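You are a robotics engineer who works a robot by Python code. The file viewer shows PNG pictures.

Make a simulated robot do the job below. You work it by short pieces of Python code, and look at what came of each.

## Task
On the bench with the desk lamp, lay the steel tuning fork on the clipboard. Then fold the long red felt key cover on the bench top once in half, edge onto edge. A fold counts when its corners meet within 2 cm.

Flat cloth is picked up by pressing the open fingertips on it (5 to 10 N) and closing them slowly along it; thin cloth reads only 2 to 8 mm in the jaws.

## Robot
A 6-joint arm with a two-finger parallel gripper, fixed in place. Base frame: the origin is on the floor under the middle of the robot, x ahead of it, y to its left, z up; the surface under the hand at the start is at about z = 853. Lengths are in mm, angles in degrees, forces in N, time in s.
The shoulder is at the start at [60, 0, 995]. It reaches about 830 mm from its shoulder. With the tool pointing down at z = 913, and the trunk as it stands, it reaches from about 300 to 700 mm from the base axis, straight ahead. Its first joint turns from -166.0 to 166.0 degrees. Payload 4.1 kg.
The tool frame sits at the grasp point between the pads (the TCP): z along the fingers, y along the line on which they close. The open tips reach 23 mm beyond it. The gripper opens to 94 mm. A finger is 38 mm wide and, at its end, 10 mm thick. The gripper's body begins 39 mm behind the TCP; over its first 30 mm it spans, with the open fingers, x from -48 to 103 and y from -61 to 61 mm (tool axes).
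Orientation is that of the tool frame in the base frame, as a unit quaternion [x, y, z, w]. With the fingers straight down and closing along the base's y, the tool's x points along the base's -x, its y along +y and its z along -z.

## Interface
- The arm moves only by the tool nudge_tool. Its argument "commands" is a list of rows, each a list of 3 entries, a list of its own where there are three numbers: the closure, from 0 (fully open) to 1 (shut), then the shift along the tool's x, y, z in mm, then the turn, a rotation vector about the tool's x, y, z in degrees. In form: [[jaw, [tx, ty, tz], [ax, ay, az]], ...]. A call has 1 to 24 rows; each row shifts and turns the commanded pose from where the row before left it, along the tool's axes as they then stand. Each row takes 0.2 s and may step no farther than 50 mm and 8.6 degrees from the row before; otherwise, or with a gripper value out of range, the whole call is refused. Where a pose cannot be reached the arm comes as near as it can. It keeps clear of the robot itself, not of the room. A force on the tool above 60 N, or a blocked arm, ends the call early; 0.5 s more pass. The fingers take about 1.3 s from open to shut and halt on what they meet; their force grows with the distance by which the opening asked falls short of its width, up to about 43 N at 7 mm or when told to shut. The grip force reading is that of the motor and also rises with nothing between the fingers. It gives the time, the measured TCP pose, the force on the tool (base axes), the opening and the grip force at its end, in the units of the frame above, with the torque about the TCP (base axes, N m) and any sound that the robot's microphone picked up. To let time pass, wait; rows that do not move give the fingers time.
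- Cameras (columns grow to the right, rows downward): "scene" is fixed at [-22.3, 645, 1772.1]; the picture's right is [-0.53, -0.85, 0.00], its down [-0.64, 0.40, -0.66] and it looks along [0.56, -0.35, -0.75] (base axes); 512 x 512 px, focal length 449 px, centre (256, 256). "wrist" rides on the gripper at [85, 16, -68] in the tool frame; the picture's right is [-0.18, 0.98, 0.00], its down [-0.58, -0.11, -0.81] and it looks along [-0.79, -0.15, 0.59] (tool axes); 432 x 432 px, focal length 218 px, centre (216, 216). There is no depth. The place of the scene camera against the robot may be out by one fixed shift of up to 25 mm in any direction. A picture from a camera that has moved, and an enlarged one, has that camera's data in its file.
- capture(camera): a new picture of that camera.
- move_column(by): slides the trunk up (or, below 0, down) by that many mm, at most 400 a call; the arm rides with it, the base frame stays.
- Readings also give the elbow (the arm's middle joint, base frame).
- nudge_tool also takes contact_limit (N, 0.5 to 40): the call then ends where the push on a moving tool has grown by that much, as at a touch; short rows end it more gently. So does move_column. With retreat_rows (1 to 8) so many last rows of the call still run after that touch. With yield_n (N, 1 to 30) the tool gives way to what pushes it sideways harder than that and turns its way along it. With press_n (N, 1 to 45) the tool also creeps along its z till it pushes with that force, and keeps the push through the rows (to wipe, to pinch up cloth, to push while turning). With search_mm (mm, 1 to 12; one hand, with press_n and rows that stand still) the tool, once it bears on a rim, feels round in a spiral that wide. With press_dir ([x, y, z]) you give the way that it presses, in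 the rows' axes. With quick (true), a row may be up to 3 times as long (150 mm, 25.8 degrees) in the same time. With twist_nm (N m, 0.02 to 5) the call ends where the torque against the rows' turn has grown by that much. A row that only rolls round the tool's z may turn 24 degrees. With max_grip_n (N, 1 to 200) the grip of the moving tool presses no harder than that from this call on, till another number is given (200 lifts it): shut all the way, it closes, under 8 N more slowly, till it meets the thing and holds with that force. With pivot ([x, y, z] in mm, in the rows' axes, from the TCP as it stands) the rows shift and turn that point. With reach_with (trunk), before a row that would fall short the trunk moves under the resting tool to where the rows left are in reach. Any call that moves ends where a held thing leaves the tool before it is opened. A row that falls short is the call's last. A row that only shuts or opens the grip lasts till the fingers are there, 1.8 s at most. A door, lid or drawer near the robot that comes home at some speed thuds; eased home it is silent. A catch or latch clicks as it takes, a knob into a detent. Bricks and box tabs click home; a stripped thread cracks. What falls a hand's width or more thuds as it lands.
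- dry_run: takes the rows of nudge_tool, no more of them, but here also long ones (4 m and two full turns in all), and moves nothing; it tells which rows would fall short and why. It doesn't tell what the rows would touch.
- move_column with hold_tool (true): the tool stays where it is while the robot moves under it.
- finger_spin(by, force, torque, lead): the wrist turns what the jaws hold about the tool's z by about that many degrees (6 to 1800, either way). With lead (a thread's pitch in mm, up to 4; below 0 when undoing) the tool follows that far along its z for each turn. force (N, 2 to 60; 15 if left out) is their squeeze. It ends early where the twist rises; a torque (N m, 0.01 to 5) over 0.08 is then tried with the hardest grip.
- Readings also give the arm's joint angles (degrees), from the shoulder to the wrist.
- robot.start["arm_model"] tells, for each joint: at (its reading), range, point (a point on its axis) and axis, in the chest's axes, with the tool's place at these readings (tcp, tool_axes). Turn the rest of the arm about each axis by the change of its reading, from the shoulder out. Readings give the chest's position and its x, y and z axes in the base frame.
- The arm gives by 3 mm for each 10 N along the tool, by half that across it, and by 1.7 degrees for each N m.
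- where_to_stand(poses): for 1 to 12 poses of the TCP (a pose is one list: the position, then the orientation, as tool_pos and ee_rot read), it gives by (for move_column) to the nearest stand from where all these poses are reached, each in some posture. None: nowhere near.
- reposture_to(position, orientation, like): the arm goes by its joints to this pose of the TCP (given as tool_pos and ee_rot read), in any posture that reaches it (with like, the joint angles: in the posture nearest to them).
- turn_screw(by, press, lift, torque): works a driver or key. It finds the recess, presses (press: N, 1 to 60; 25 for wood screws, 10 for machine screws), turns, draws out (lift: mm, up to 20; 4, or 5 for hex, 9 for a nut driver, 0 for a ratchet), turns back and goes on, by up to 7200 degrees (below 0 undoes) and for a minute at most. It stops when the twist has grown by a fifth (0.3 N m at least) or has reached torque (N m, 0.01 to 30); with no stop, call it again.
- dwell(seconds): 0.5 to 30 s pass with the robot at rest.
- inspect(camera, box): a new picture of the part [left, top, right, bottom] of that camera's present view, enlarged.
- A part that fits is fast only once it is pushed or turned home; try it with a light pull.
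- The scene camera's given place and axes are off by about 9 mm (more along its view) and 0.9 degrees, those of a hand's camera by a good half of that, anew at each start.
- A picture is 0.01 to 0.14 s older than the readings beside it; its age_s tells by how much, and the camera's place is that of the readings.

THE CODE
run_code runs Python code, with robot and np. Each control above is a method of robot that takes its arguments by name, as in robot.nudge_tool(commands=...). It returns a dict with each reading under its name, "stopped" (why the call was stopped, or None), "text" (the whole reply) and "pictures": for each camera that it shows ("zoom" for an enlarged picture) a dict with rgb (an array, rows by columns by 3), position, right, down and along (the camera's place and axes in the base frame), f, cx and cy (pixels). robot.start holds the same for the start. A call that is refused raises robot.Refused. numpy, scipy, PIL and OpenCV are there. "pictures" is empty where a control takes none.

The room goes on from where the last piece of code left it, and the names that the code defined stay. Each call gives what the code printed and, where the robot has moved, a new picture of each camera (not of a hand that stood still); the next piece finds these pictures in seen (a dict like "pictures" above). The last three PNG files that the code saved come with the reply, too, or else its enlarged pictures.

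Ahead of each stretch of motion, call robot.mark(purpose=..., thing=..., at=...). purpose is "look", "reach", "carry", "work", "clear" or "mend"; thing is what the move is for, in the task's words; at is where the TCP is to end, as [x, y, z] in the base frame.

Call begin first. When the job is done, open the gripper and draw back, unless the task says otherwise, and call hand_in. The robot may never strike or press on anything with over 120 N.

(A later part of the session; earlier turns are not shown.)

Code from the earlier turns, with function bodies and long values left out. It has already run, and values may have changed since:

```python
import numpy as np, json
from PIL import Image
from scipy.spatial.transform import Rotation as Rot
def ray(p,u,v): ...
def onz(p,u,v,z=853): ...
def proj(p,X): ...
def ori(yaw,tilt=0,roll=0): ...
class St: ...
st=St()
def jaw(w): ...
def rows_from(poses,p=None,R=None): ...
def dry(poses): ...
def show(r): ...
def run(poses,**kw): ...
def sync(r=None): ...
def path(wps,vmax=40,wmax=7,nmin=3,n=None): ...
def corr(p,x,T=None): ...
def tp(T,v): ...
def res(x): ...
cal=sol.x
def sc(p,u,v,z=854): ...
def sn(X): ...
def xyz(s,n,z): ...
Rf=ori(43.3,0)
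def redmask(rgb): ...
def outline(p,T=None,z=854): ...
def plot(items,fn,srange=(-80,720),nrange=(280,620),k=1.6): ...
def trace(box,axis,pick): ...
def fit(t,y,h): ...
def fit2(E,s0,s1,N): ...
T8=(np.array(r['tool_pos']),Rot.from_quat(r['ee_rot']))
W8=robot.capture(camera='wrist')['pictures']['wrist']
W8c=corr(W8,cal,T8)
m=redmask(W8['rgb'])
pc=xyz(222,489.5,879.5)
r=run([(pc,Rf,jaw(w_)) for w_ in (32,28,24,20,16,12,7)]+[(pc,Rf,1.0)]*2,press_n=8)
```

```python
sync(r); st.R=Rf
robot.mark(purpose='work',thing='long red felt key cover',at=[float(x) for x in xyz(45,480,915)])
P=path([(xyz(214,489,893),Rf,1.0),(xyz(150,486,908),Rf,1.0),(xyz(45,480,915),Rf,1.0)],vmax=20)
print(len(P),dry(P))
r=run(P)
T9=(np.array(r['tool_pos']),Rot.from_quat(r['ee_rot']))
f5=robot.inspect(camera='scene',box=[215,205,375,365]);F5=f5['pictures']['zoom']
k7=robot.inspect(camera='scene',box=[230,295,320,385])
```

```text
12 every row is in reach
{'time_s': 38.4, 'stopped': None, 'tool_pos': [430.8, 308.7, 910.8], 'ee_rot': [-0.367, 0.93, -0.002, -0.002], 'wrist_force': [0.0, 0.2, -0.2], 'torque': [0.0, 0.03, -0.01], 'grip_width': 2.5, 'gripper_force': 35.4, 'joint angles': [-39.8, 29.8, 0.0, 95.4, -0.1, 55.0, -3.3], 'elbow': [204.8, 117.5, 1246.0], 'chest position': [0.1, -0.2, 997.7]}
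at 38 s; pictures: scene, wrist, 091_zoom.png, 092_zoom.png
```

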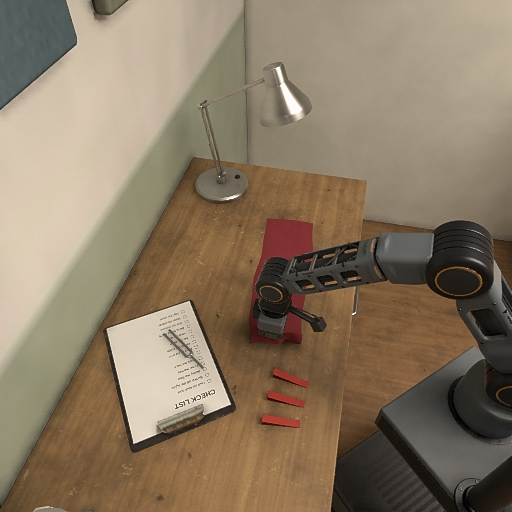

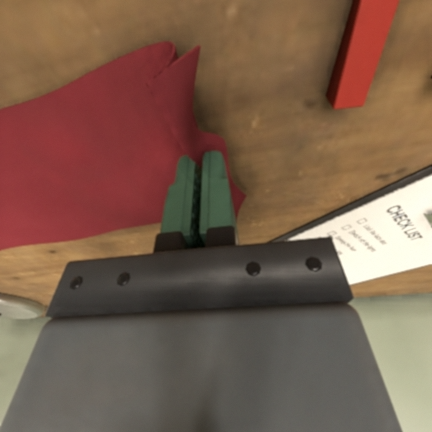

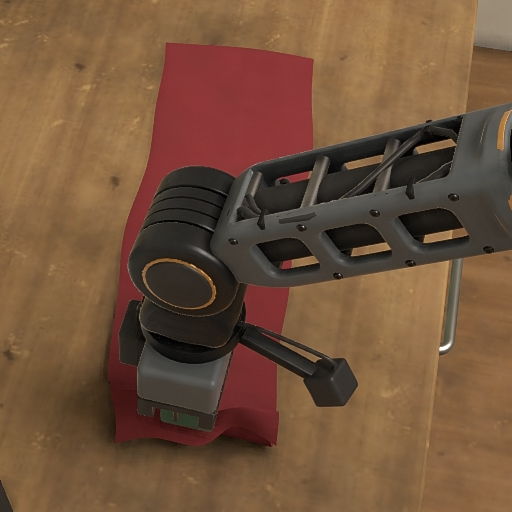

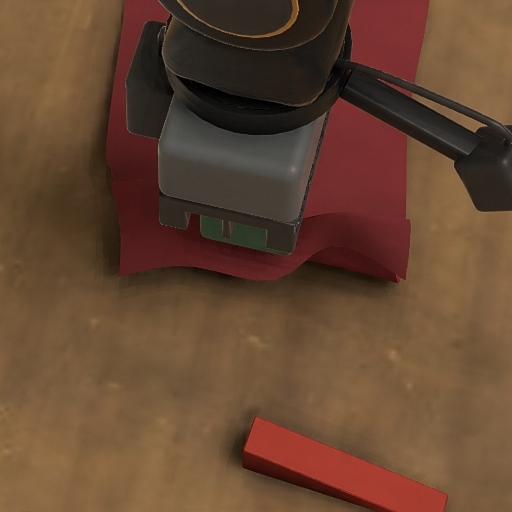

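```python
sync(r); st.R=Rf
print('tcp',sn(st.p),st.p)
f6=robot.inspect(camera='scene',box=[250,195,335,280]);F6=f6['pictures']['zoom']
a12=robot.inspect(camera='wrist',box=[90,30,290,230]);A12=a12['pictures']['zoom']
k8=robot.inspect(camera='scene',box=[240,300,312,372]);K8=k8['pictures']['zoom']
c_,X_=outline(F6)
S_=np.array([sn(x) for x in X_])
for n_ in range(405,560,10):
    sel=np.abs(S_[:,1]-n_)<2
    if sel.any(): print(n_,S_[sel,0].max().round(1))
print(sn(sc(F5,166,43)),sn(sc(F5,313,60)))
```

```text
tcp [ 44.8 480.4] [430.8 308.7 910.8]
435 377.7
445 442.8
455 465.8
465 466.5
475 466.9
485 467.3
495 467.4
505 466.7
515 466.3
525 465.6
535 464.3
545 463.3
555 461.3
[457.3 587.5] [464.4 449.4]
at 38 s; pictures: 094_zoom.png, 095_zoom.png, 096_zoom.png
```

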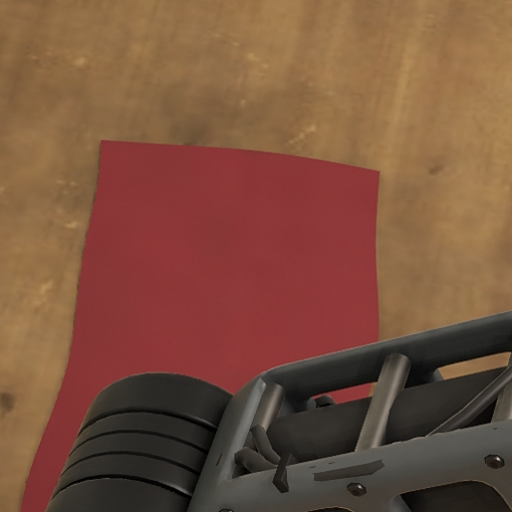

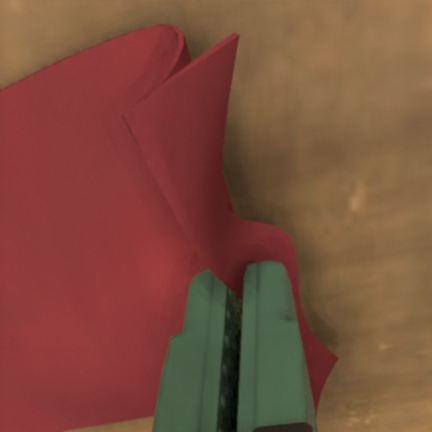

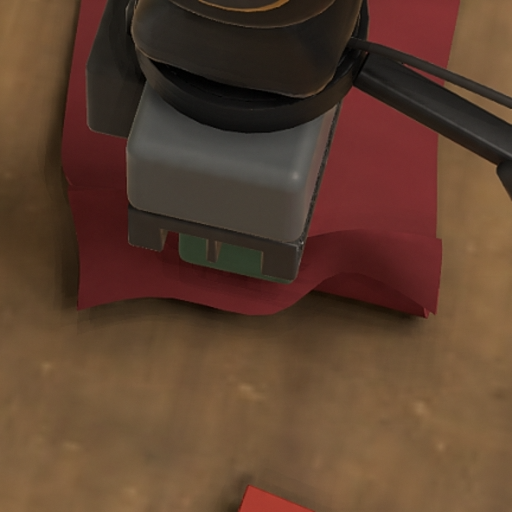

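```python
def tri(obs):
    A_=np.zeros((3,3));b_=np.zeros(3)
    for p,T,u,v in obs:
        o,d=ray(corr(p,cal,T),u,v); M=np.eye(3)-np.outer(d,d); A_+=M;b_+=M@o
    X=np.linalg.solve(A_,b_)
    return X,[np.round(proj(corr(p,cal,T),X)-[u,v],1) for p,T,u,v in obs]
for nm,o in dict(FB=[(A12,T9,238,33),(K8,None,436,316)],FA=[(A12,T9,338,358),(K8,None,78,309)],apex=[(A12,T9,125,113),(K8,None,441,239)]).items():
    X,e=tri(o); print(nm,sn(X),X[2].round(1),e)
def nline(s): return 480+(s-45)*(518-480)/(463-45)
def wp(s,h,yaw,tilt=0,j=1.0): return (xyz(s,nline(s),877+h),ori(yaw,tilt),j)
P=path([wp(115,105,45),wp(215,155,48),wp(295,108,50,1.5),wp(350,55,51,3),wp(372,32,51,3)],vmax=22)
print(len(P),dry(P))
robot.mark(purpose='work',thing='long red felt key cover',at=[float(x) for x in xyz(388,511,886)])
r=run(P)
T10=(np.array(r['tool_pos']),Rot.from_quat(r['ee_rot']))
f7=robot.inspect(camera='scene',box=[235,185,345,295]);F7=f7['pictures']['zoom']
```

```text
FB [ 30.6 415.5] 888.8 [array([-0.3,  2.1]), array([0.8, 0.7])]
FA [ 24.  532.2] 859.6 [array([-1.4,  1.5]), array([0.7, 2.6])]
apex [ 48.7 417.7] 904.5 [array([-2.2,  5.1]), array([1.2, 2.4])]
21 every row is in reach
{'time_s': 42.9, 'stopped': None, 'tool_pos': [683.5, 97.4, 906.0], 'ee_rot': [-0.428, 0.903, 0.011, 0.024], 'wrist_force': [0.6, -0.6, -0.3], 'torque': [0.01, -0.01, -0.03], 'grip_width': 2.5, 'gripper_force': 35.5, 'joint angles': [-8.3, 59.4, 0.0, 43.9, 2.2, 74.4, -43.0], 'elbow': [343.8, 43.7, 1123.4], 'chest position': [0.2, -0.2, 997.7]}
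at 43 s; pictures: scene, wrist, 099_zoom.png
```

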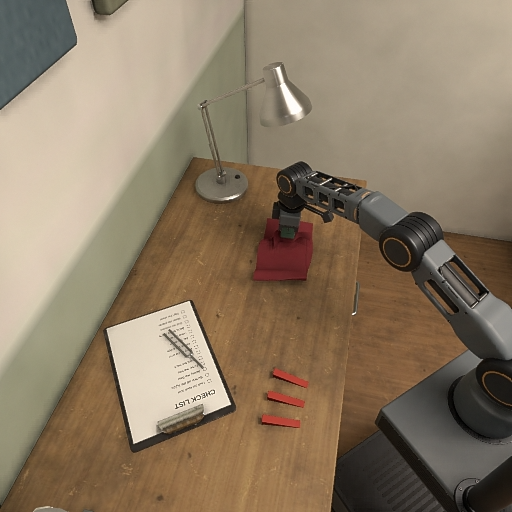

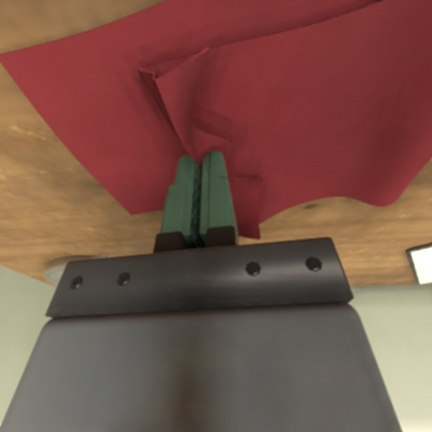

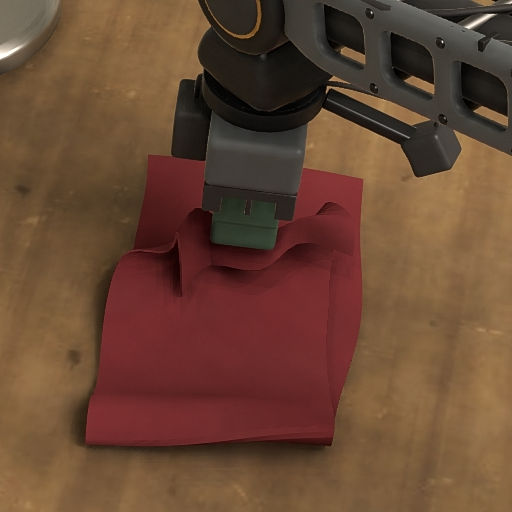

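```python
sync(r); print(sn(st.p),st.p)
W10=seen['wrist']
a13=robot.inspect(camera='wrist',box=[90,20,320,250]);A13=a13['pictures']['zoom']
f8=robot.inspect(camera='scene',box=[252,200,324,272]);F8=f8['pictures']['zoom']
def up(p,fn,g=1.7,k=2):
    Image.fromarray(np.clip(p['rgb'].astype(float)*g,0,255).astype(np.uint8)).resize((int(p['rgb'].shape[1]*k),int(p['rgb'].shape[0]*k)),Image.BICUBIC).save(fn)
up(A13,'u1.png');up(F8,'u2.png');up(W10,'u3.png')
```

```text
[373. 509.] [683.5  97.4 906. ]
at 43 s; pictures: u1.png, u2.png, u3.png
```

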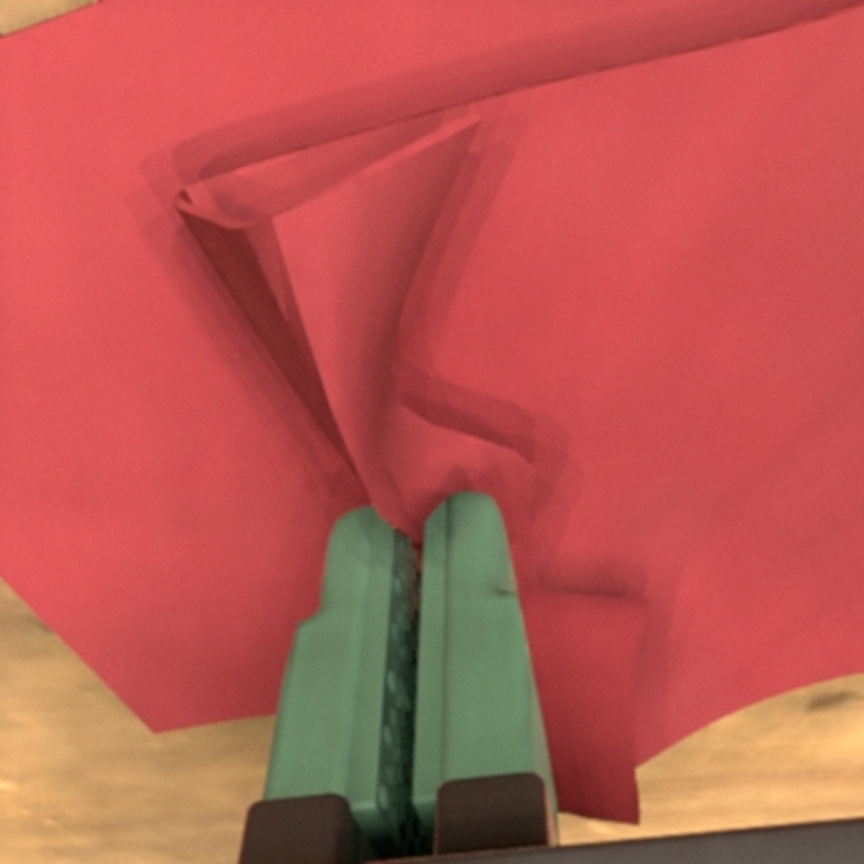

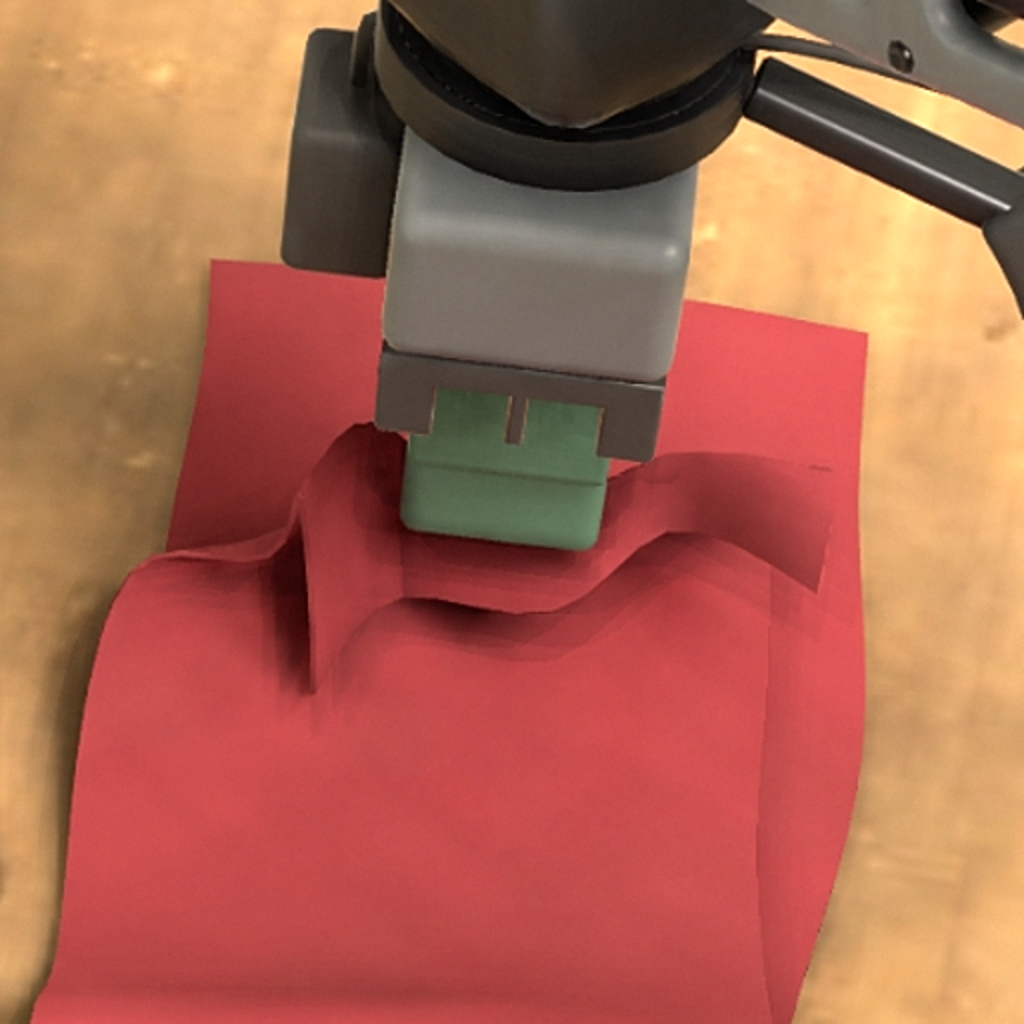

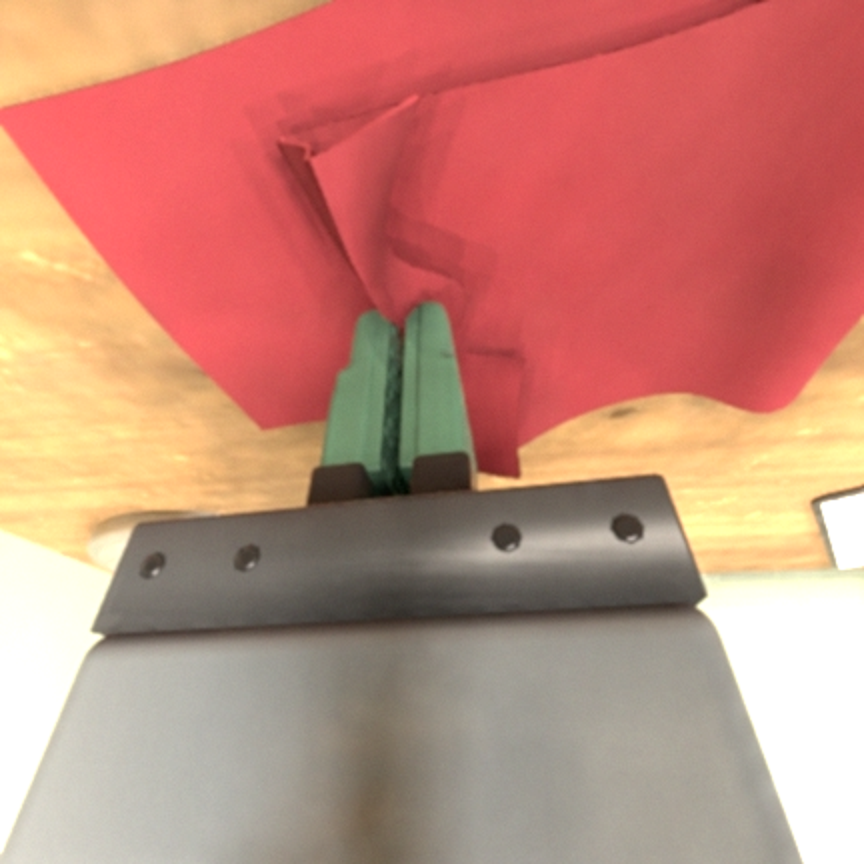

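```python
for nm,(p,u,v,z) in dict(foldL=(F7,86,443,866),foldR=(F7,333,443,862),FC=(F8,105.5,130,854.5),FD=(F8,433.5,166.5,854.5),
    topR1=(F8,385,290,868),topR2=(F8,379,420,860),topR3=(F8,387,505,860),botR1=(F8,431,290,854.5),botR2=(F8,424,420,854.5),botR3=(F8,400,505,854.5),
    topL1=(F8,60,295,868),topL2=(F8,36,400,860),botL=(F8,86,265,854.5)).items():
    print(nm,sn(sc(p,u,v,z)))
W10c=corr(W10,cal,T10)
for nm,(u,v,z) in dict(FD=(0,54,854.5),FC=(131,214,854.5),loop=(390,205,880),topR=(380,1,860),topR2=(260,38,865),topL=(335,196,860)).items(): print(nm,sn(onz(W10c,u,v,z)))
for nm,o in dict(FB=[(A13,T10,241,57),(F8,None,409,296)],FA=[(A13,T10,320,412),(F8,None,157,347)],FA2=[(A13,T10,324,300),(F8,None,157,347)],apex=[(A13,T10,137,108),(F8,None,416,234)]).items():
    X,e=tri(o); print(nm,sn(X),X[2].round(1),e)
f9=robot.inspect(camera='scene',box=[245,235,317,307]);up(f9['pictures']['zoom'],'u1.png')
a14=robot.inspect(camera='wrist',box=[232,40,432,240]);up(a14['pictures']['zoom'],'u2.png')
```

```text
foldL [207.2 569.5]
foldR [240.9 434.2]
FC [457.4 587.6]
FD [465.4 449.2]
topR1 [377.  456.9]
topR2 [315.3 449. ]
topR3 [273.6 439.5]
botR1 [394.2 439.8]
botR2 [324.1 432.4]
botR3 [279.3 435. ]
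topL1 [346.3 582.2]
topL2 [296.6 580.6]
botL [377.7 578.5]
FD [460.2 448.4]
FC [454.  584.4]
loop [236.6 555.4]
topR [295.2 442.7]
topR2 [341.3 448.9]
topL [266.5 567. ]
FB [358.7 445.3] 885.2 [array([-0.8,  5. ]), array([1.7, 1.2])]
FA [325.5 544.2] 893.7 [array([ 28.6, -38.6]), array([-12.5, -44.6])]
FA2 [331.4 539.3] 862.1 [array([-1.2,  2. ]), array([1.3, 2.2])]
apex [377.  446.1] 900.5 [array([-1.7,  9. ]), array([2.6, 2.6])]
at 43 s; pictures: u1.png, u2.png
```

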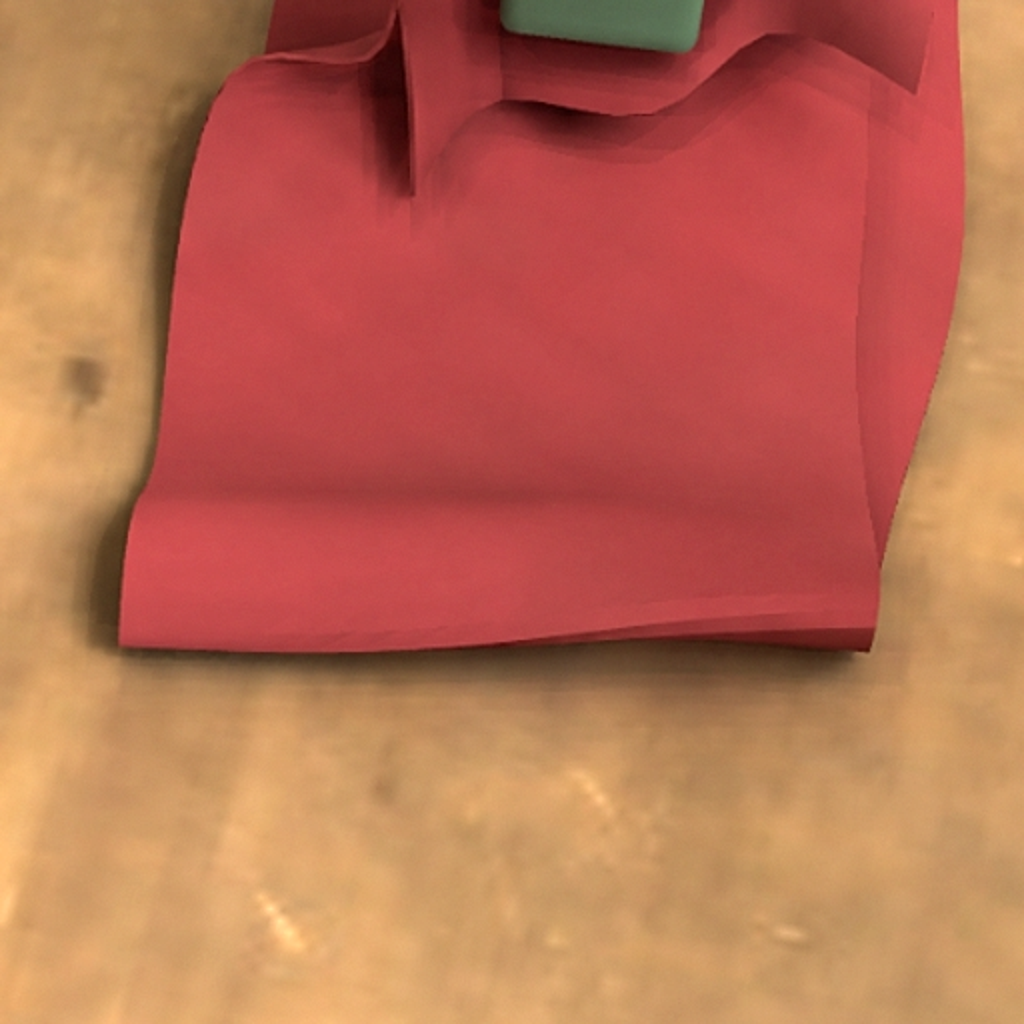

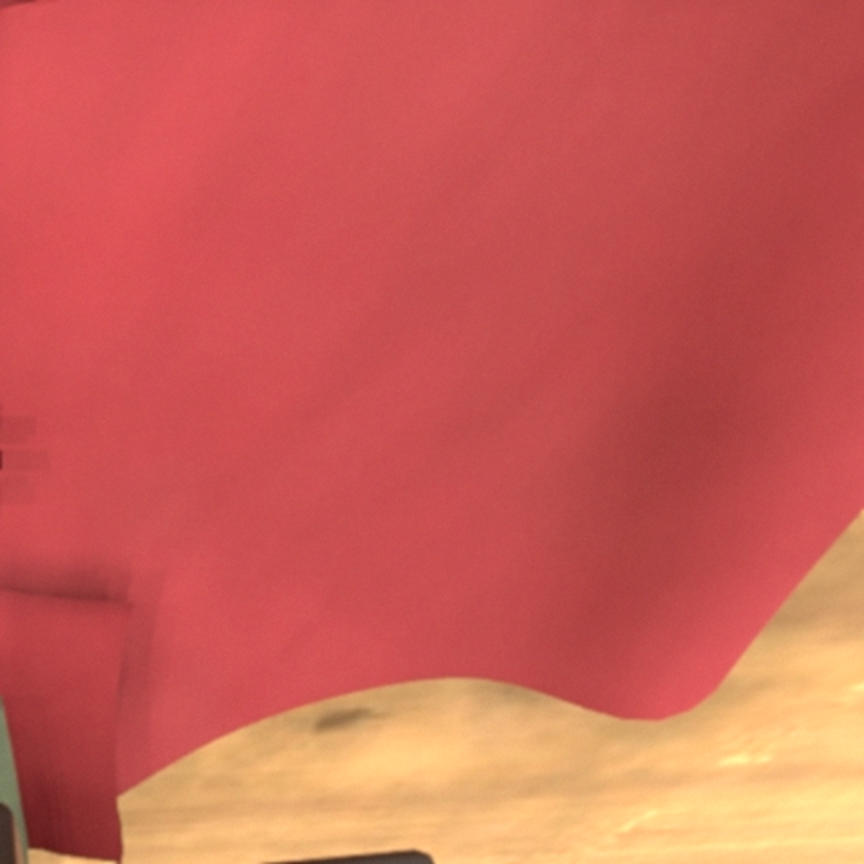

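```python
F9=f9['pictures']['zoom'];A14=a14['pictures']['zoom']
def match(pw,Tw,uvw,ps,poly):
    poly=np.array(poly,float); t=np.linspace(0,len(poly)-1,400)
    cur=np.c_[np.interp(t,np.arange(len(poly)),poly[:,0]),np.interp(t,np.arange(len(poly)),poly[:,1])]
    o,d=ray(corr(pw,cal,Tw),*uvw); psc=corr(ps,cal); best=None
    for z in np.arange(850,915,0.5):
        X=o+d*(z-o[2])/d[2]; e=np.linalg.norm(cur-proj(psc,X),axis=1).min()
        if best is None or e<best[0]: best=(e,X)
    return sn(best[1]),best[1][2].round(1),round(best[0],1)
polyL=np.array([(165,555-498),(130,572-498)])
polyL=np.array([(266,54),(232,72),(207,115),(187,200),(172,300),(163,400),(155,470),(135,510),(124,570),(120,645)])/2
for uv in [(120,797),(200,748),(300,706),(400,682),(470,678),(550,695),(620,716),(660,720),(700,703),(740,660)]:
    print('FA side',uv,match(A14,T10,np.array(uv)/2,F9,polyL))
polyR=np.array([(868,65),(862,200),(856,320),(860,440),(875,540),(880,590),(878,625),(870,652)])/2
for uv in [(760,2),(680,28),(600,53),(520,73),(450,90),(400,104),(340,122),(285,140)]:
    print('FB side',uv,match(W10,T10,np.array(uv)/2,F9,polyR), [ (z,sn(onz(W10c,uv[0]/2,uv[1]/2,z)).round(0).tolist()) for z in (858,870)])
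```

```text
FA side (120, 797) (array([330.9, 581.9]), np.float64(875.5), np.float64(0.8))
FA side (200, 748) (array([312.7, 582. ]), np.float64(864.5), np.float64(0.5))
FA side (300, 706) (array([290.7, 580.1]), np.float64(856.5), np.float64(0.5))
FA side (400, 682) (array([270.2, 576.9]), np.float64(854.0), np.float64(0.2))
FA side (470, 678) (array([257.2, 574.9]), np.float64(855.5), np.float64(0.4))
FA side (550, 695) (array([242.7, 575.6]), np.float64(860.5), np.float64(0.5))
FA side (620, 716) (array([233.1, 573.4]), np.float64(868.0), np.float64(0.4))
FA side (660, 720) (array([226.8, 572.6]), np.float64(870.0), np.float64(0.3))
FA side (700, 703) (array([218.4, 571.9]), np.float64(867.0), np.float64(0.2))
FA side (740, 660) (array([209.4, 568.7]), np.float64(859.5), np.float64(6.9))
FB side (760, 2) (array([292.2, 444.2]), np.float64(854.5), np.float64(0.1)) [(858, [294.0, 443.0]), (870, [301.0, 440.0])]
FB side (680, 28) (array([306.7, 447.1]), np.float64(854.0), np.float64(0.1)) [(858, [308.0, 446.0]), (870, [313.0, 442.0])]
FB side (600, 53) (array([322.5, 449.9]), np.float64(854.0), np.float64(0.4)) [(858, [324.0, 449.0]), (870, [327.0, 445.0])]
FB side (520, 73) (array([339.6, 452.2]), np.float64(853.5), np.float64(0.2)) [(858, [340.0, 451.0]), (870, [342.0, 447.0])]
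FB side (450, 90) (array([355.4, 454. ]), np.float64(853.5), np.float64(0.2)) [(858, [356.0, 453.0]), (870, [356.0, 448.0])]
FB side (400, 104) (array([367.3, 455.6]), np.float64(854.0), np.float64(0.1)) [(858, [367.0, 454.0]), (870, [366.0, 450.0])]
FB side (340, 122) (array([381.9, 457.5]), np.float64(855.5), np.float64(0.3)) [(858, [381.0, 457.0]), (870, [379.0, 452.0])]
FB side (285, 140) (array([396.7, 460.6]), np.float64(854.5), np.float64(4.9)) [(858, [396.0, 459.0]), (870, [392.0, 454.0])]
at 43 s; pictures: none, as the robot has not moved
```

```python
robot.mark(purpose='mend',thing='long red felt key cover',at=[float(x) for x in xyz(375,489,905)])
def wq(s,n,h,yaw,tilt=0,j=1.0,roll=0): return (xyz(s,n,877+h),ori(yaw,tilt,roll),j)
P=path([wq(335,499,85,46,5),wq(262,484,152,39,8)],vmax=22)
print(len(P),dry(P))
r=run(P)
T11=(np.array(r['tool_pos']),Rot.from_quat(r['ee_rot']))
f10=robot.inspect(camera='scene',box=[235,185,345,295]);F10=f10['pictures']['zoom'];up(F10,'u1.png',1.5)
```

```text
10 every row is in reach
{'time_s': 45.6, 'stopped': None, 'tool_pos': [587.3, 156.4, 1031.1], 'ee_rot': [-0.335, 0.94, 0.023, 0.063], 'wrist_force': [0.7, -0.2, -0.1], 'torque': [0.02, -0.03, 0.01], 'grip_width': 2.5, 'gripper_force': 35.6, 'joint angles': [-15.6, 30.7, 0.0, 72.5, 3.3, 69.8, -24.6], 'elbow': [242.9, 48.4, 1246.4], 'chest position': [0.3, -0.1, 997.7]}
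at 46 s; pictures: scene, wrist, u1.png
```

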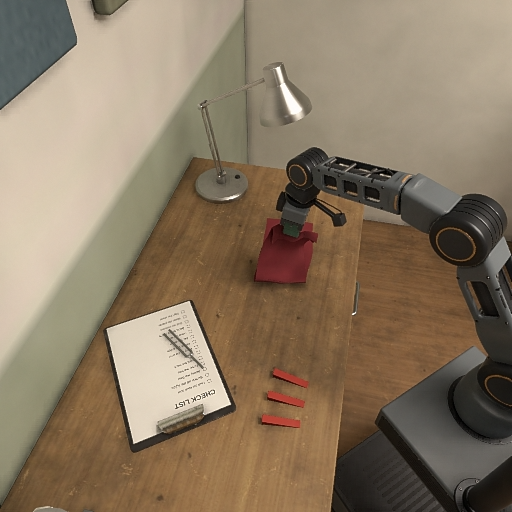

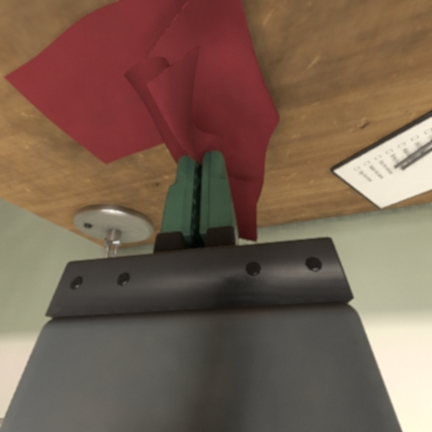

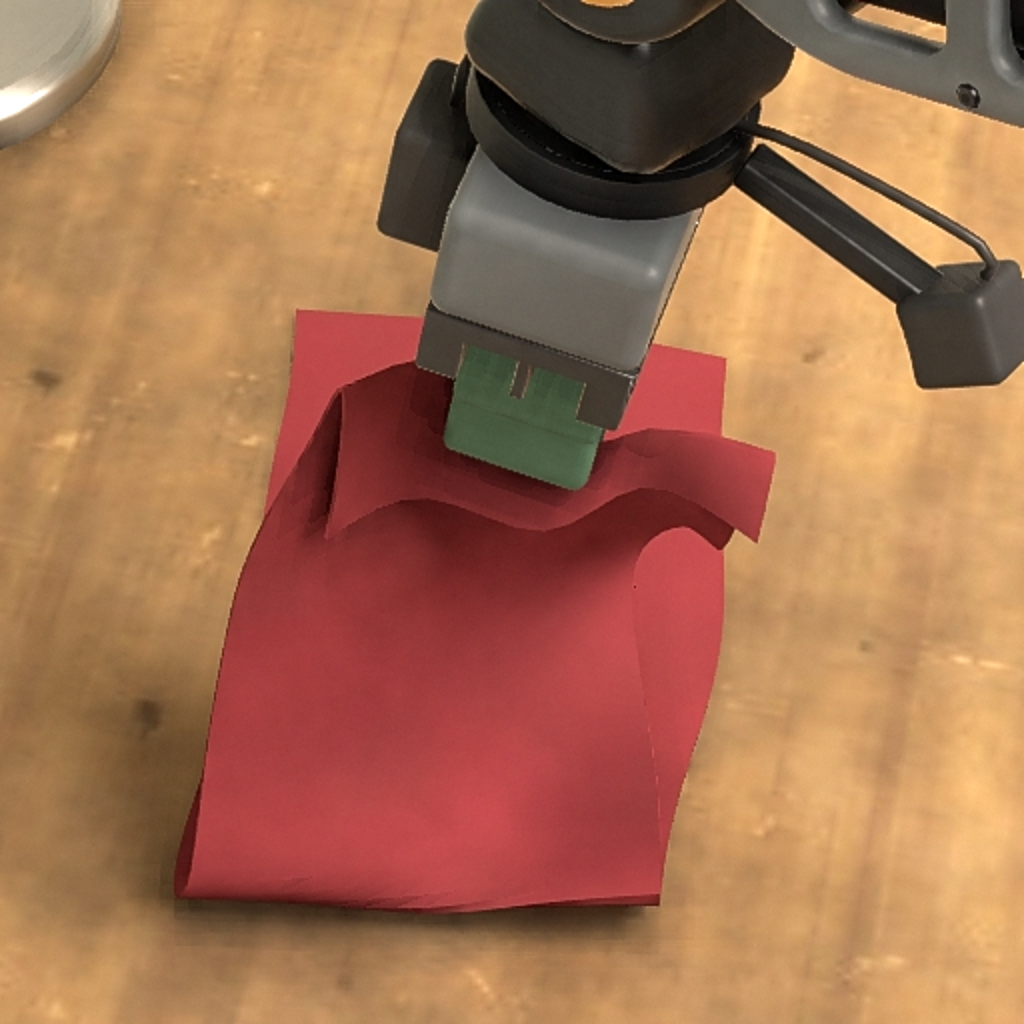

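```python
sync(r); print(sn(st.p),st.p)
W11=seen['wrist']
a15=robot.inspect(camera='wrist',box=[90,0,310,220]);A15=a15['pictures']['zoom'];up(A15,'u1.png',1.9)
f11=robot.inspect(camera='scene',box=[248,218,322,292]);F11=f11['pictures']['zoom'];up(F11,'u2.png',1.7)
for nm,(u,v) in dict(L=(92,448),R=(329,452),M=(210,455)).items():
    print(nm,[(z,sn(sc(F10,u,v,z)).round(0).tolist()) for z in (855,862,870,880)])
```

```text
[263.2 482.9] [ 587.3  156.4 1031.1]
L [(855, [213.0, 568.0]), (862, [208.0, 566.0]), (870, [201.0, 565.0]), (880, [193.0, 563.0])]
R [(855, [240.0, 436.0]), (862, [234.0, 435.0]), (870, [227.0, 435.0]), (880, [219.0, 434.0])]
M [(855, [223.0, 501.0]), (862, [217.0, 500.0]), (870, [211.0, 499.0]), (880, [203.0, 498.0])]
at 46 s; pictures: u1.png, u2.png
```

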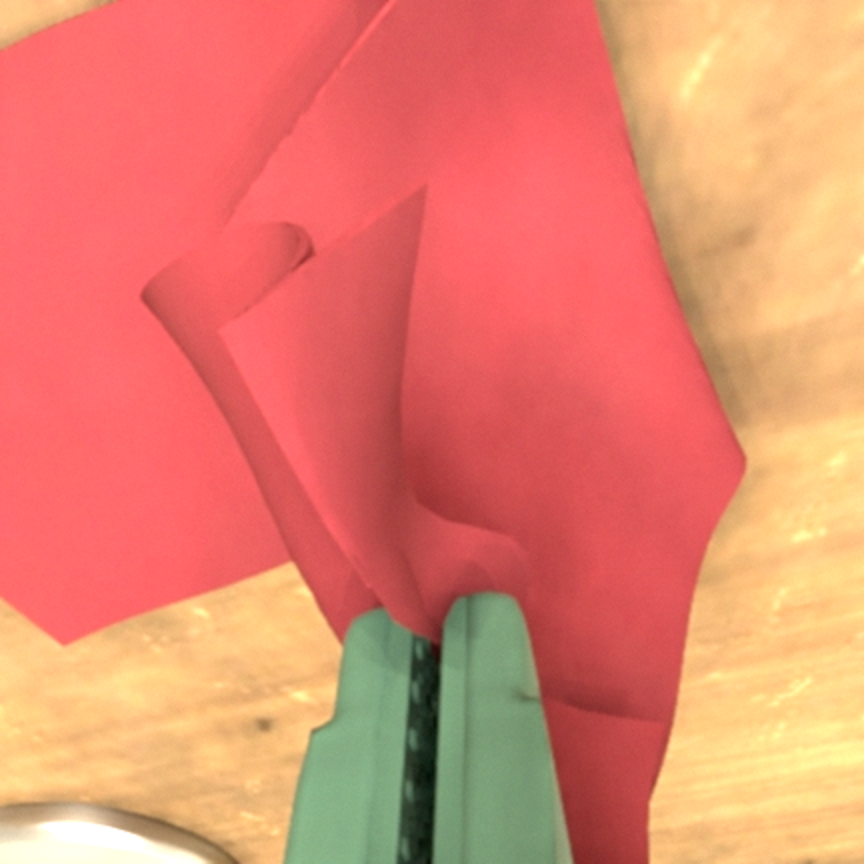

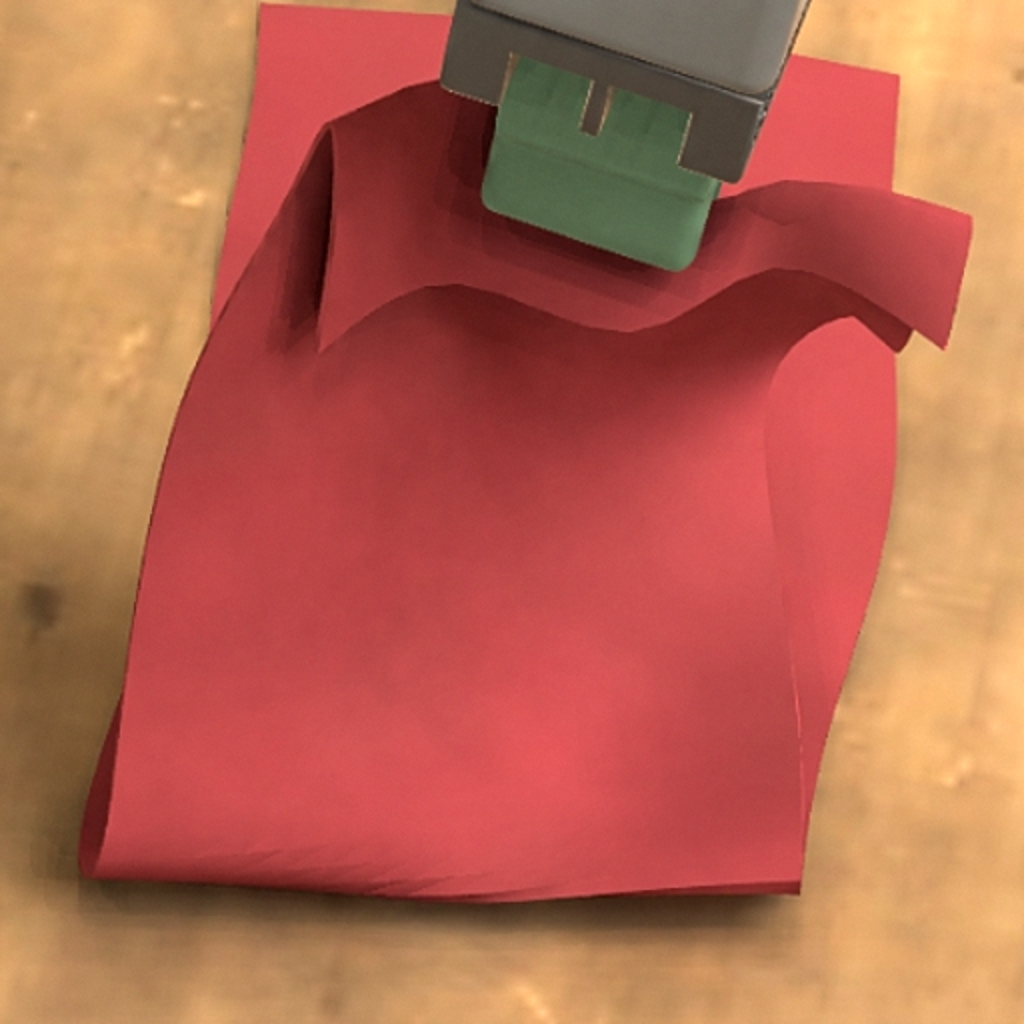

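```python
for nm,o in dict(fwd=[(A15,T11,71,147),(F11,None,425,158)],loop=[(A15,T11,154,120),(F11,None,451,175)],apex=[(A15,T11,110,164),(F11,None,485,108)],FB=[(A15,T11,214,92),(F11,None,472,175)],FA=[(A15,T11,331,361),(F11,None,159,176)],Lfold=[(A15,T11,373,232),(F11,None,46,432)]).items():
    X,e=tri(o); print(nm,sn(X),X[2].round(1),T11[1].inv().apply(X-T11[0]),e)
polyR=np.array([(850,316),(810,335),(775,375),(765,430),(775,560),(792,680),(803,760),(803,880)])/2
for uv in [(392,2),(340,62),(290,135),(240,205),(225,225),(180,255),(150,282)]:
    print('FB side',uv,match(A15,T11,np.array(uv)/2,F11,polyR))
```

```text
fwd [297.1 442.9] 953.2 [ 46.5 -37.9  72.3] [array([ 0.3, -3.7]), array([-1.4, -2. ])]
loop [261.2 430.6] 983.4 [58.2 -3.4 40.3] [array([ 0.3, -4.7]), array([-1.5, -1.7])]
apex [261.8 421.1] 1017.5 [62.9 -4.9  5.2] [array([-0.1,  1. ]), array([0.4, 0.5])]
FB [243.8 422.1] 1002.5 [65.8 13.  19.9] [array([ 0.1, -2.1]), array([-0.5, -0.4])]
FA [233.4 530. ] 987.3 [-37.5  34.5  49.3] [array([-0.4,  0.8]), array([0.4, 1. ])]
Lfold [199.  564.9] 877.2 [-53.7  72.1 162.7] [array([ 0.7, -1.7]), array([-1.3, -1.8])]
FB side (392, 2) (array([258.5, 441.9]), np.float64(887.5), np.float64(0.2))
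FB side (340, 62) (array([269.9, 445.6]), np.float64(891.5), np.float64(0.2))
FB side (290, 135) (array([281.5, 450.2]), np.float64(899.5), np.float64(0.2))
FB side (240, 205) (array([292.4, 453.6]), np.float64(910.0), np.float64(0.5))
FB side (225, 225) (array([295.9, 454.8]), np.float64(912.5), np.float64(0.3))
FB side (180, 255) (array([306.1, 456.2]), np.float64(914.0), np.float64(0.3))
FB side (150, 282) (array([314.1, 458.5]), np.float64(914.5), np.float64(5.3))
at 46 s; pictures: none, as the robot has not moved
```

```python
robot.mark(purpose='mend',thing='long red felt key cover',at=[float(x) for x in xyz(140,480,980)])
P=path([wq(200,481,146,40,6),wq(140,480,103,42,3)],vmax=22)
print(len(P),dry(P))
r=run(P)
T12=(np.array(r['tool_pos']),Rot.from_quat(r['ee_rot']))
f12=robot.inspect(camera='scene',box=[230,205,350,325]);F12=f12['pictures']['zoom'];up(F12,'u1.png',1.5)
```

```text
9 every row is in reach
{'time_s': 48.6, 'stopped': None, 'tool_pos': [496.4, 242.3, 980.9], 'ee_rot': [-0.357, 0.934, 0.012, 0.026], 'wrist_force': [-0.6, 0.4, 1.2], 'torque': [0.01, -0.02, 0.03], 'grip_width': 2.5, 'gripper_force': 35.7, 'joint angles': [-28.7, 25.7, 0.0, 88.7, 1.1, 62.5, -13.6], 'elbow': [205.3, 79.0, 1260.8], 'chest position': [0.1, -0.2, 997.7]}
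at 49 s; pictures: scene, wrist, u1.png
```

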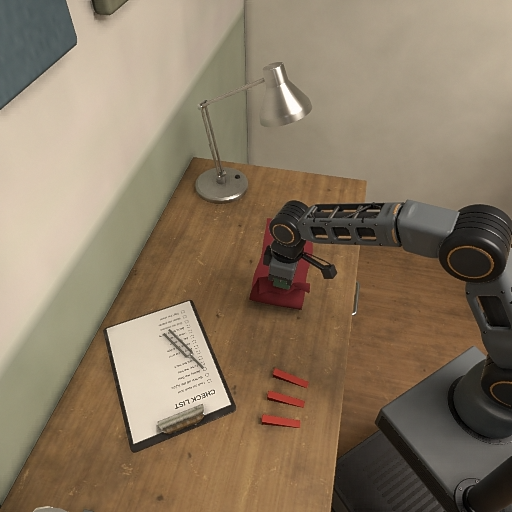

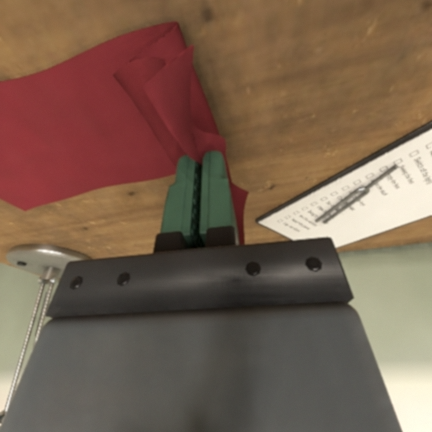

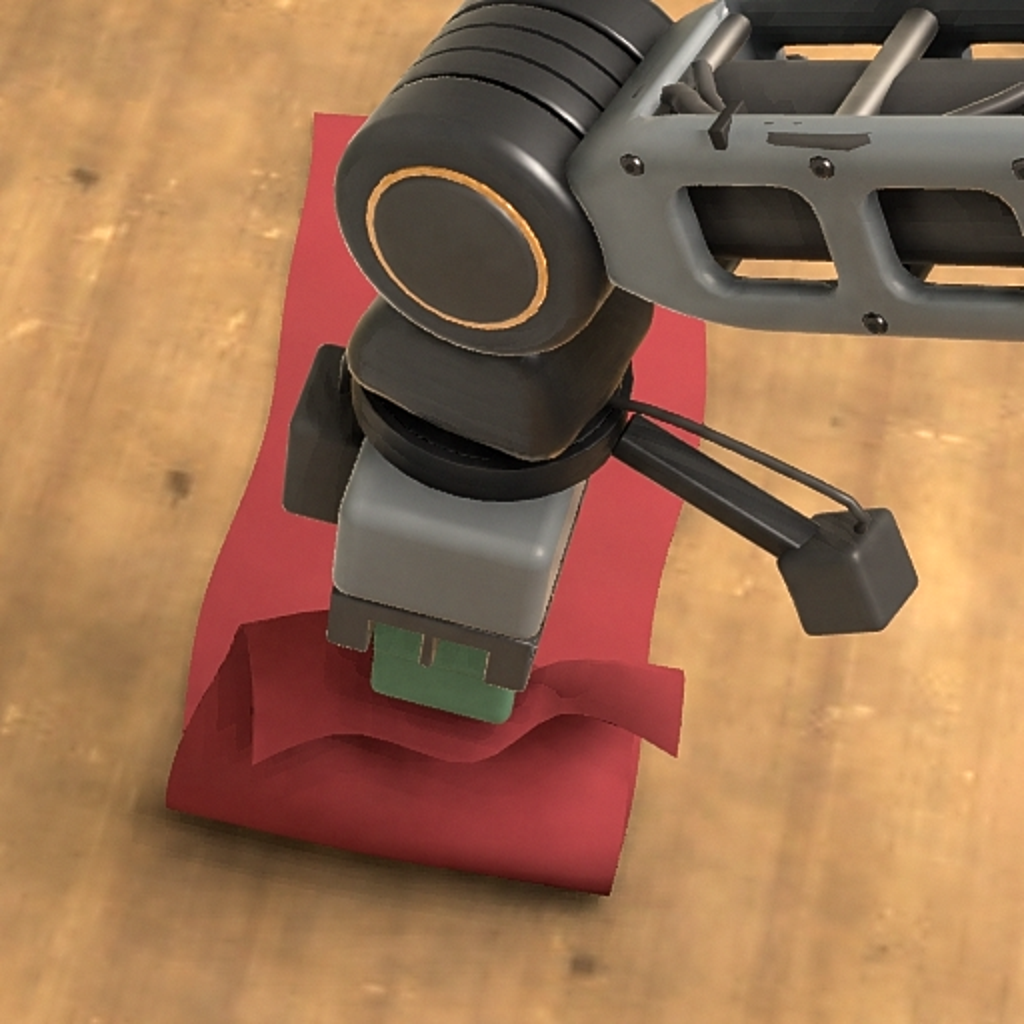

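```python
sync(r)
robot.mark(purpose='work',thing='long red felt key cover',at=[float(x) for x in xyz(380,497,895)])
P=path([wq(215,485,82,40,3),wq(290,491,60,38,3),wq(345,495,42,37,3)],vmax=18)
print(len(P),dry(P))
r=run(P)
def look(tag=''):
    global Tn,Fn,An,Wn
    Tn=(np.array(st.last['tool_pos']),Rot.from_quat(st.last['ee_rot']))
    print('tcp',sn(Tn[0]),Tn[0][2])
    Fn=robot.inspect(camera='scene',box=[246,208,326,288])['pictures']['zoom'];up(Fn,'u1.png',1.6)
    Wn=robot.capture(camera='wrist')['pictures']['wrist']
    An=robot.inspect(camera='wrist',box=[0,0,432,432])['pictures']['zoom'];up(An,'u2.png',1.7)
look()
```

```text
15 every row is in reach
{'time_s': 52.4, 'stopped': None, 'tool_pos': [654.2, 108.0, 918.3], 'ee_rot': [-0.319, 0.947, 0.007, 0.026], 'wrist_force': [-0.5, -0.7, -0.2], 'torque': [0.01, 0.04, 0.03], 'grip_width': 2.5, 'gripper_force': 35.5, 'joint angles': [-9.9, 50.7, 0.0, 57.9, 1.5, 68.6, -27.9], 'elbow': [320.1, 47.1, 1165.1], 'chest position': [0.2, -0.3, 997.7]}
tcp [344.8 495.9] 918.3
at 53 s; pictures: scene, wrist, u1.png, u2.png
```

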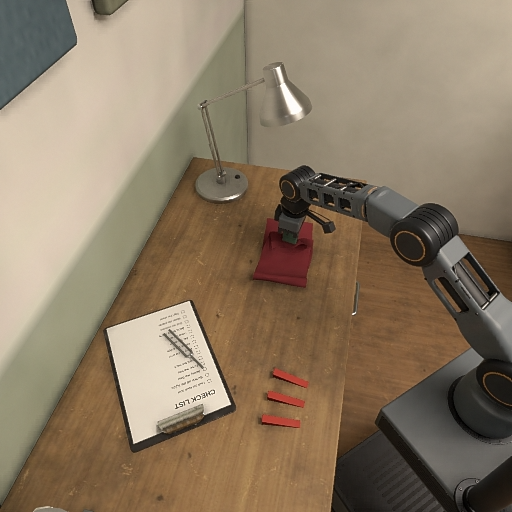

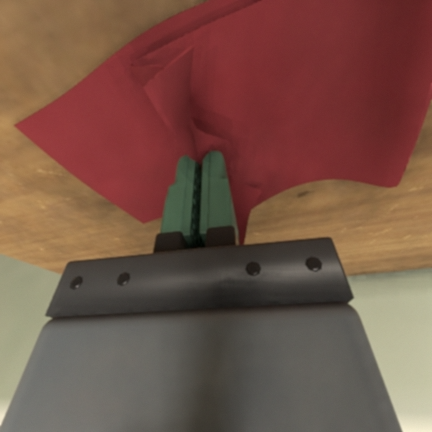

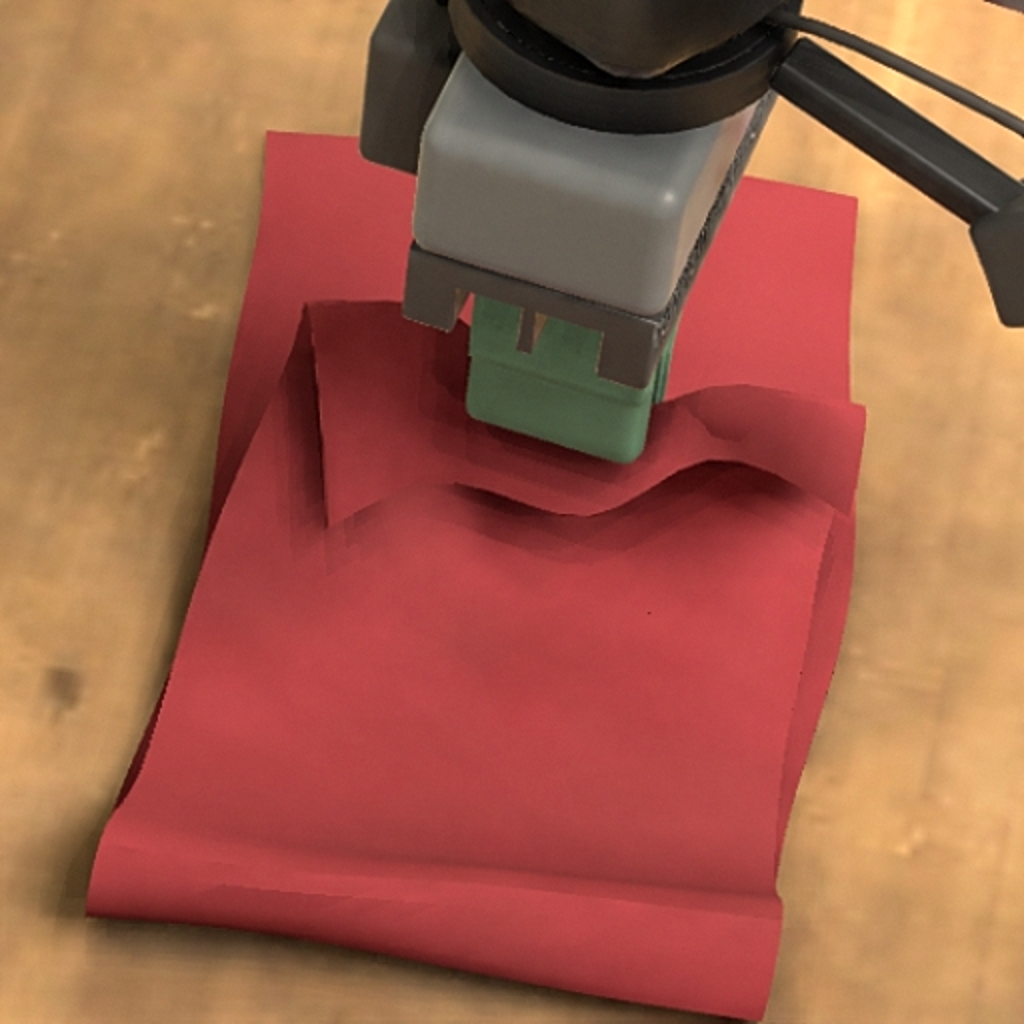

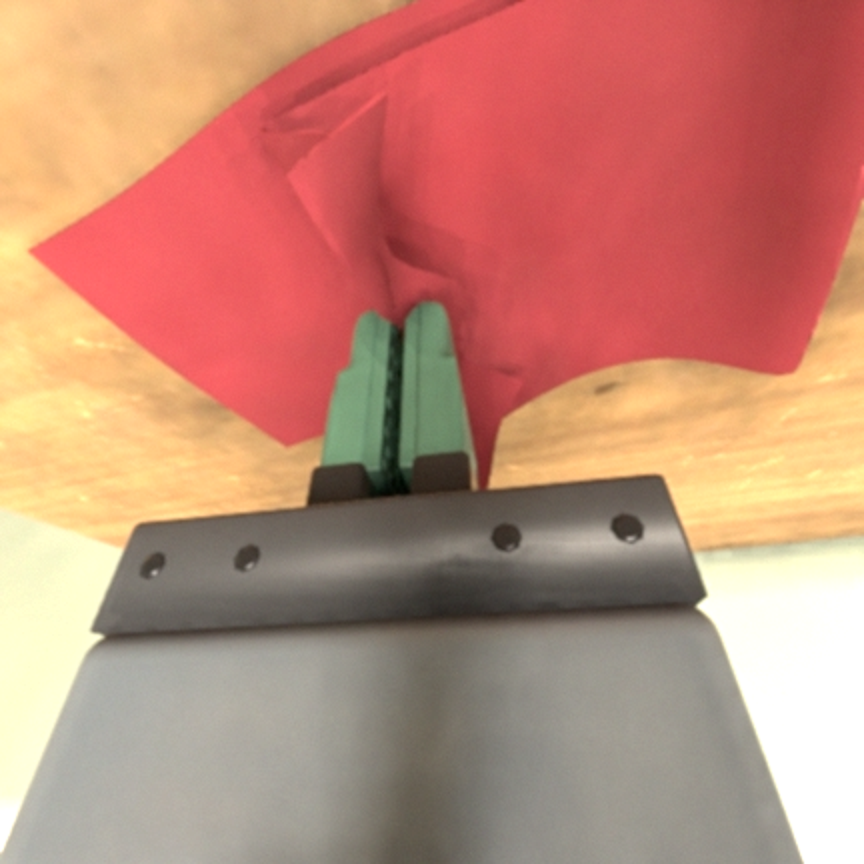

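```python
for nm,(u,v) in dict(L=(87,915),M=(420,966),R=(762,1021)).items():
    print(nm,[(z,sn(sc(Fn,u/2,v/2,z)).round(0).tolist()) for z in (855,865,872)])
print('far',sn(sc(Fn,267/2,131/2)),sn(sc(Fn,858/2,197/2)))
polyL=np.array([(305,310),(280,385),(240,470),(200,575),(165,700),(140,775),(105,830),(92,880),(87,915)])/2
for uv in [(503,415),(560,385),(620,363),(665,357),(720,365),(770,374),(795,372),(805,350)]:
    print('FA side',uv,match(An,Tn,np.array(uv)/2,Fn,polyL))
polyR=np.array([(834,510),(815,580),(800,680),(786,770),(777,880),(782,910),(762,1021)])/2
for uv in [(520,2),(450,30),(380,65),(320,98),(270,128)]:
    print('FB side',uv,match(An,Tn,np.array(uv)/2,Fn,polyR))
for nm,o in dict(apex=[(An,Tn,144,88),(Fn,None,433,203)],FB=[(An,Tn,193,47),(Fn,None,425,257)],FA=[(An,Tn,261,190),(Fn,None,164,263)]).items():
    X,e=tri(o); print(nm,sn(X),X[2].round(1),e)
```

```text
L [(855, [218.0, 574.0]), (865, [210.0, 572.0]), (872, [204.0, 571.0])]
M [(855, [220.0, 504.0]), (865, [212.0, 503.0]), (872, [206.0, 502.0])]
R [(855, [221.0, 433.0]), (865, [213.0, 433.0]), (872, [207.0, 432.0])]
far [458.2 587.7] [466.1 449. ]
FA side (503, 415) (array([326.1, 566.3]), np.float64(876.0), np.float64(0.5))
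FA side (560, 385) (array([299.7, 570.3]), np.float64(863.0), np.float64(0.2))
FA side (620, 363) (array([272.9, 571.1]), np.float64(857.0), np.float64(0.3))
FA side (665, 357) (array([255. , 571.5]), np.float64(858.5), np.float64(0.5))
FA side (720, 365) (array([236.9, 571.8]), np.float64(868.0), np.float64(0.4))
FA side (770, 374) (array([222.6, 571.4]), np.float64(877.0), np.float64(0.5))
FA side (795, 372) (array([215., 571.]), np.float64(878.5), np.float64(0.6))
FA side (805, 350) (array([207.7, 571.4]), np.float64(869.0), np.float64(0.1))
FB side (520, 2) (array([298.1, 439. ]), np.float64(862.0), np.float64(0.3))
FB side (450, 30) (array([313.2, 439.5]), np.float64(859.0), np.float64(0.3))
FB side (380, 65) (array([330.4, 440.3]), np.float64(859.0), np.float64(0.3))
FB side (320, 98) (array([344.8, 439.7]), np.float64(866.0), np.float64(0.2))
FB side (270, 128) (array([361. , 442.4]), np.float64(862.5), np.float64(7.8))
apex [340.5 434.2] 914.1 [array([-0. ,  0.7]), array([0.4, 0.5])]
FB [324.3 433.9] 898.0 [array([0. , 0.2]), array([0.2, 0.2])]
FA [315.  543.4] 877.7 [array([-0.3,  0.6]), array([0.5, 1.4])]
at 53 s; pictures: none, as the robot has not moved
```

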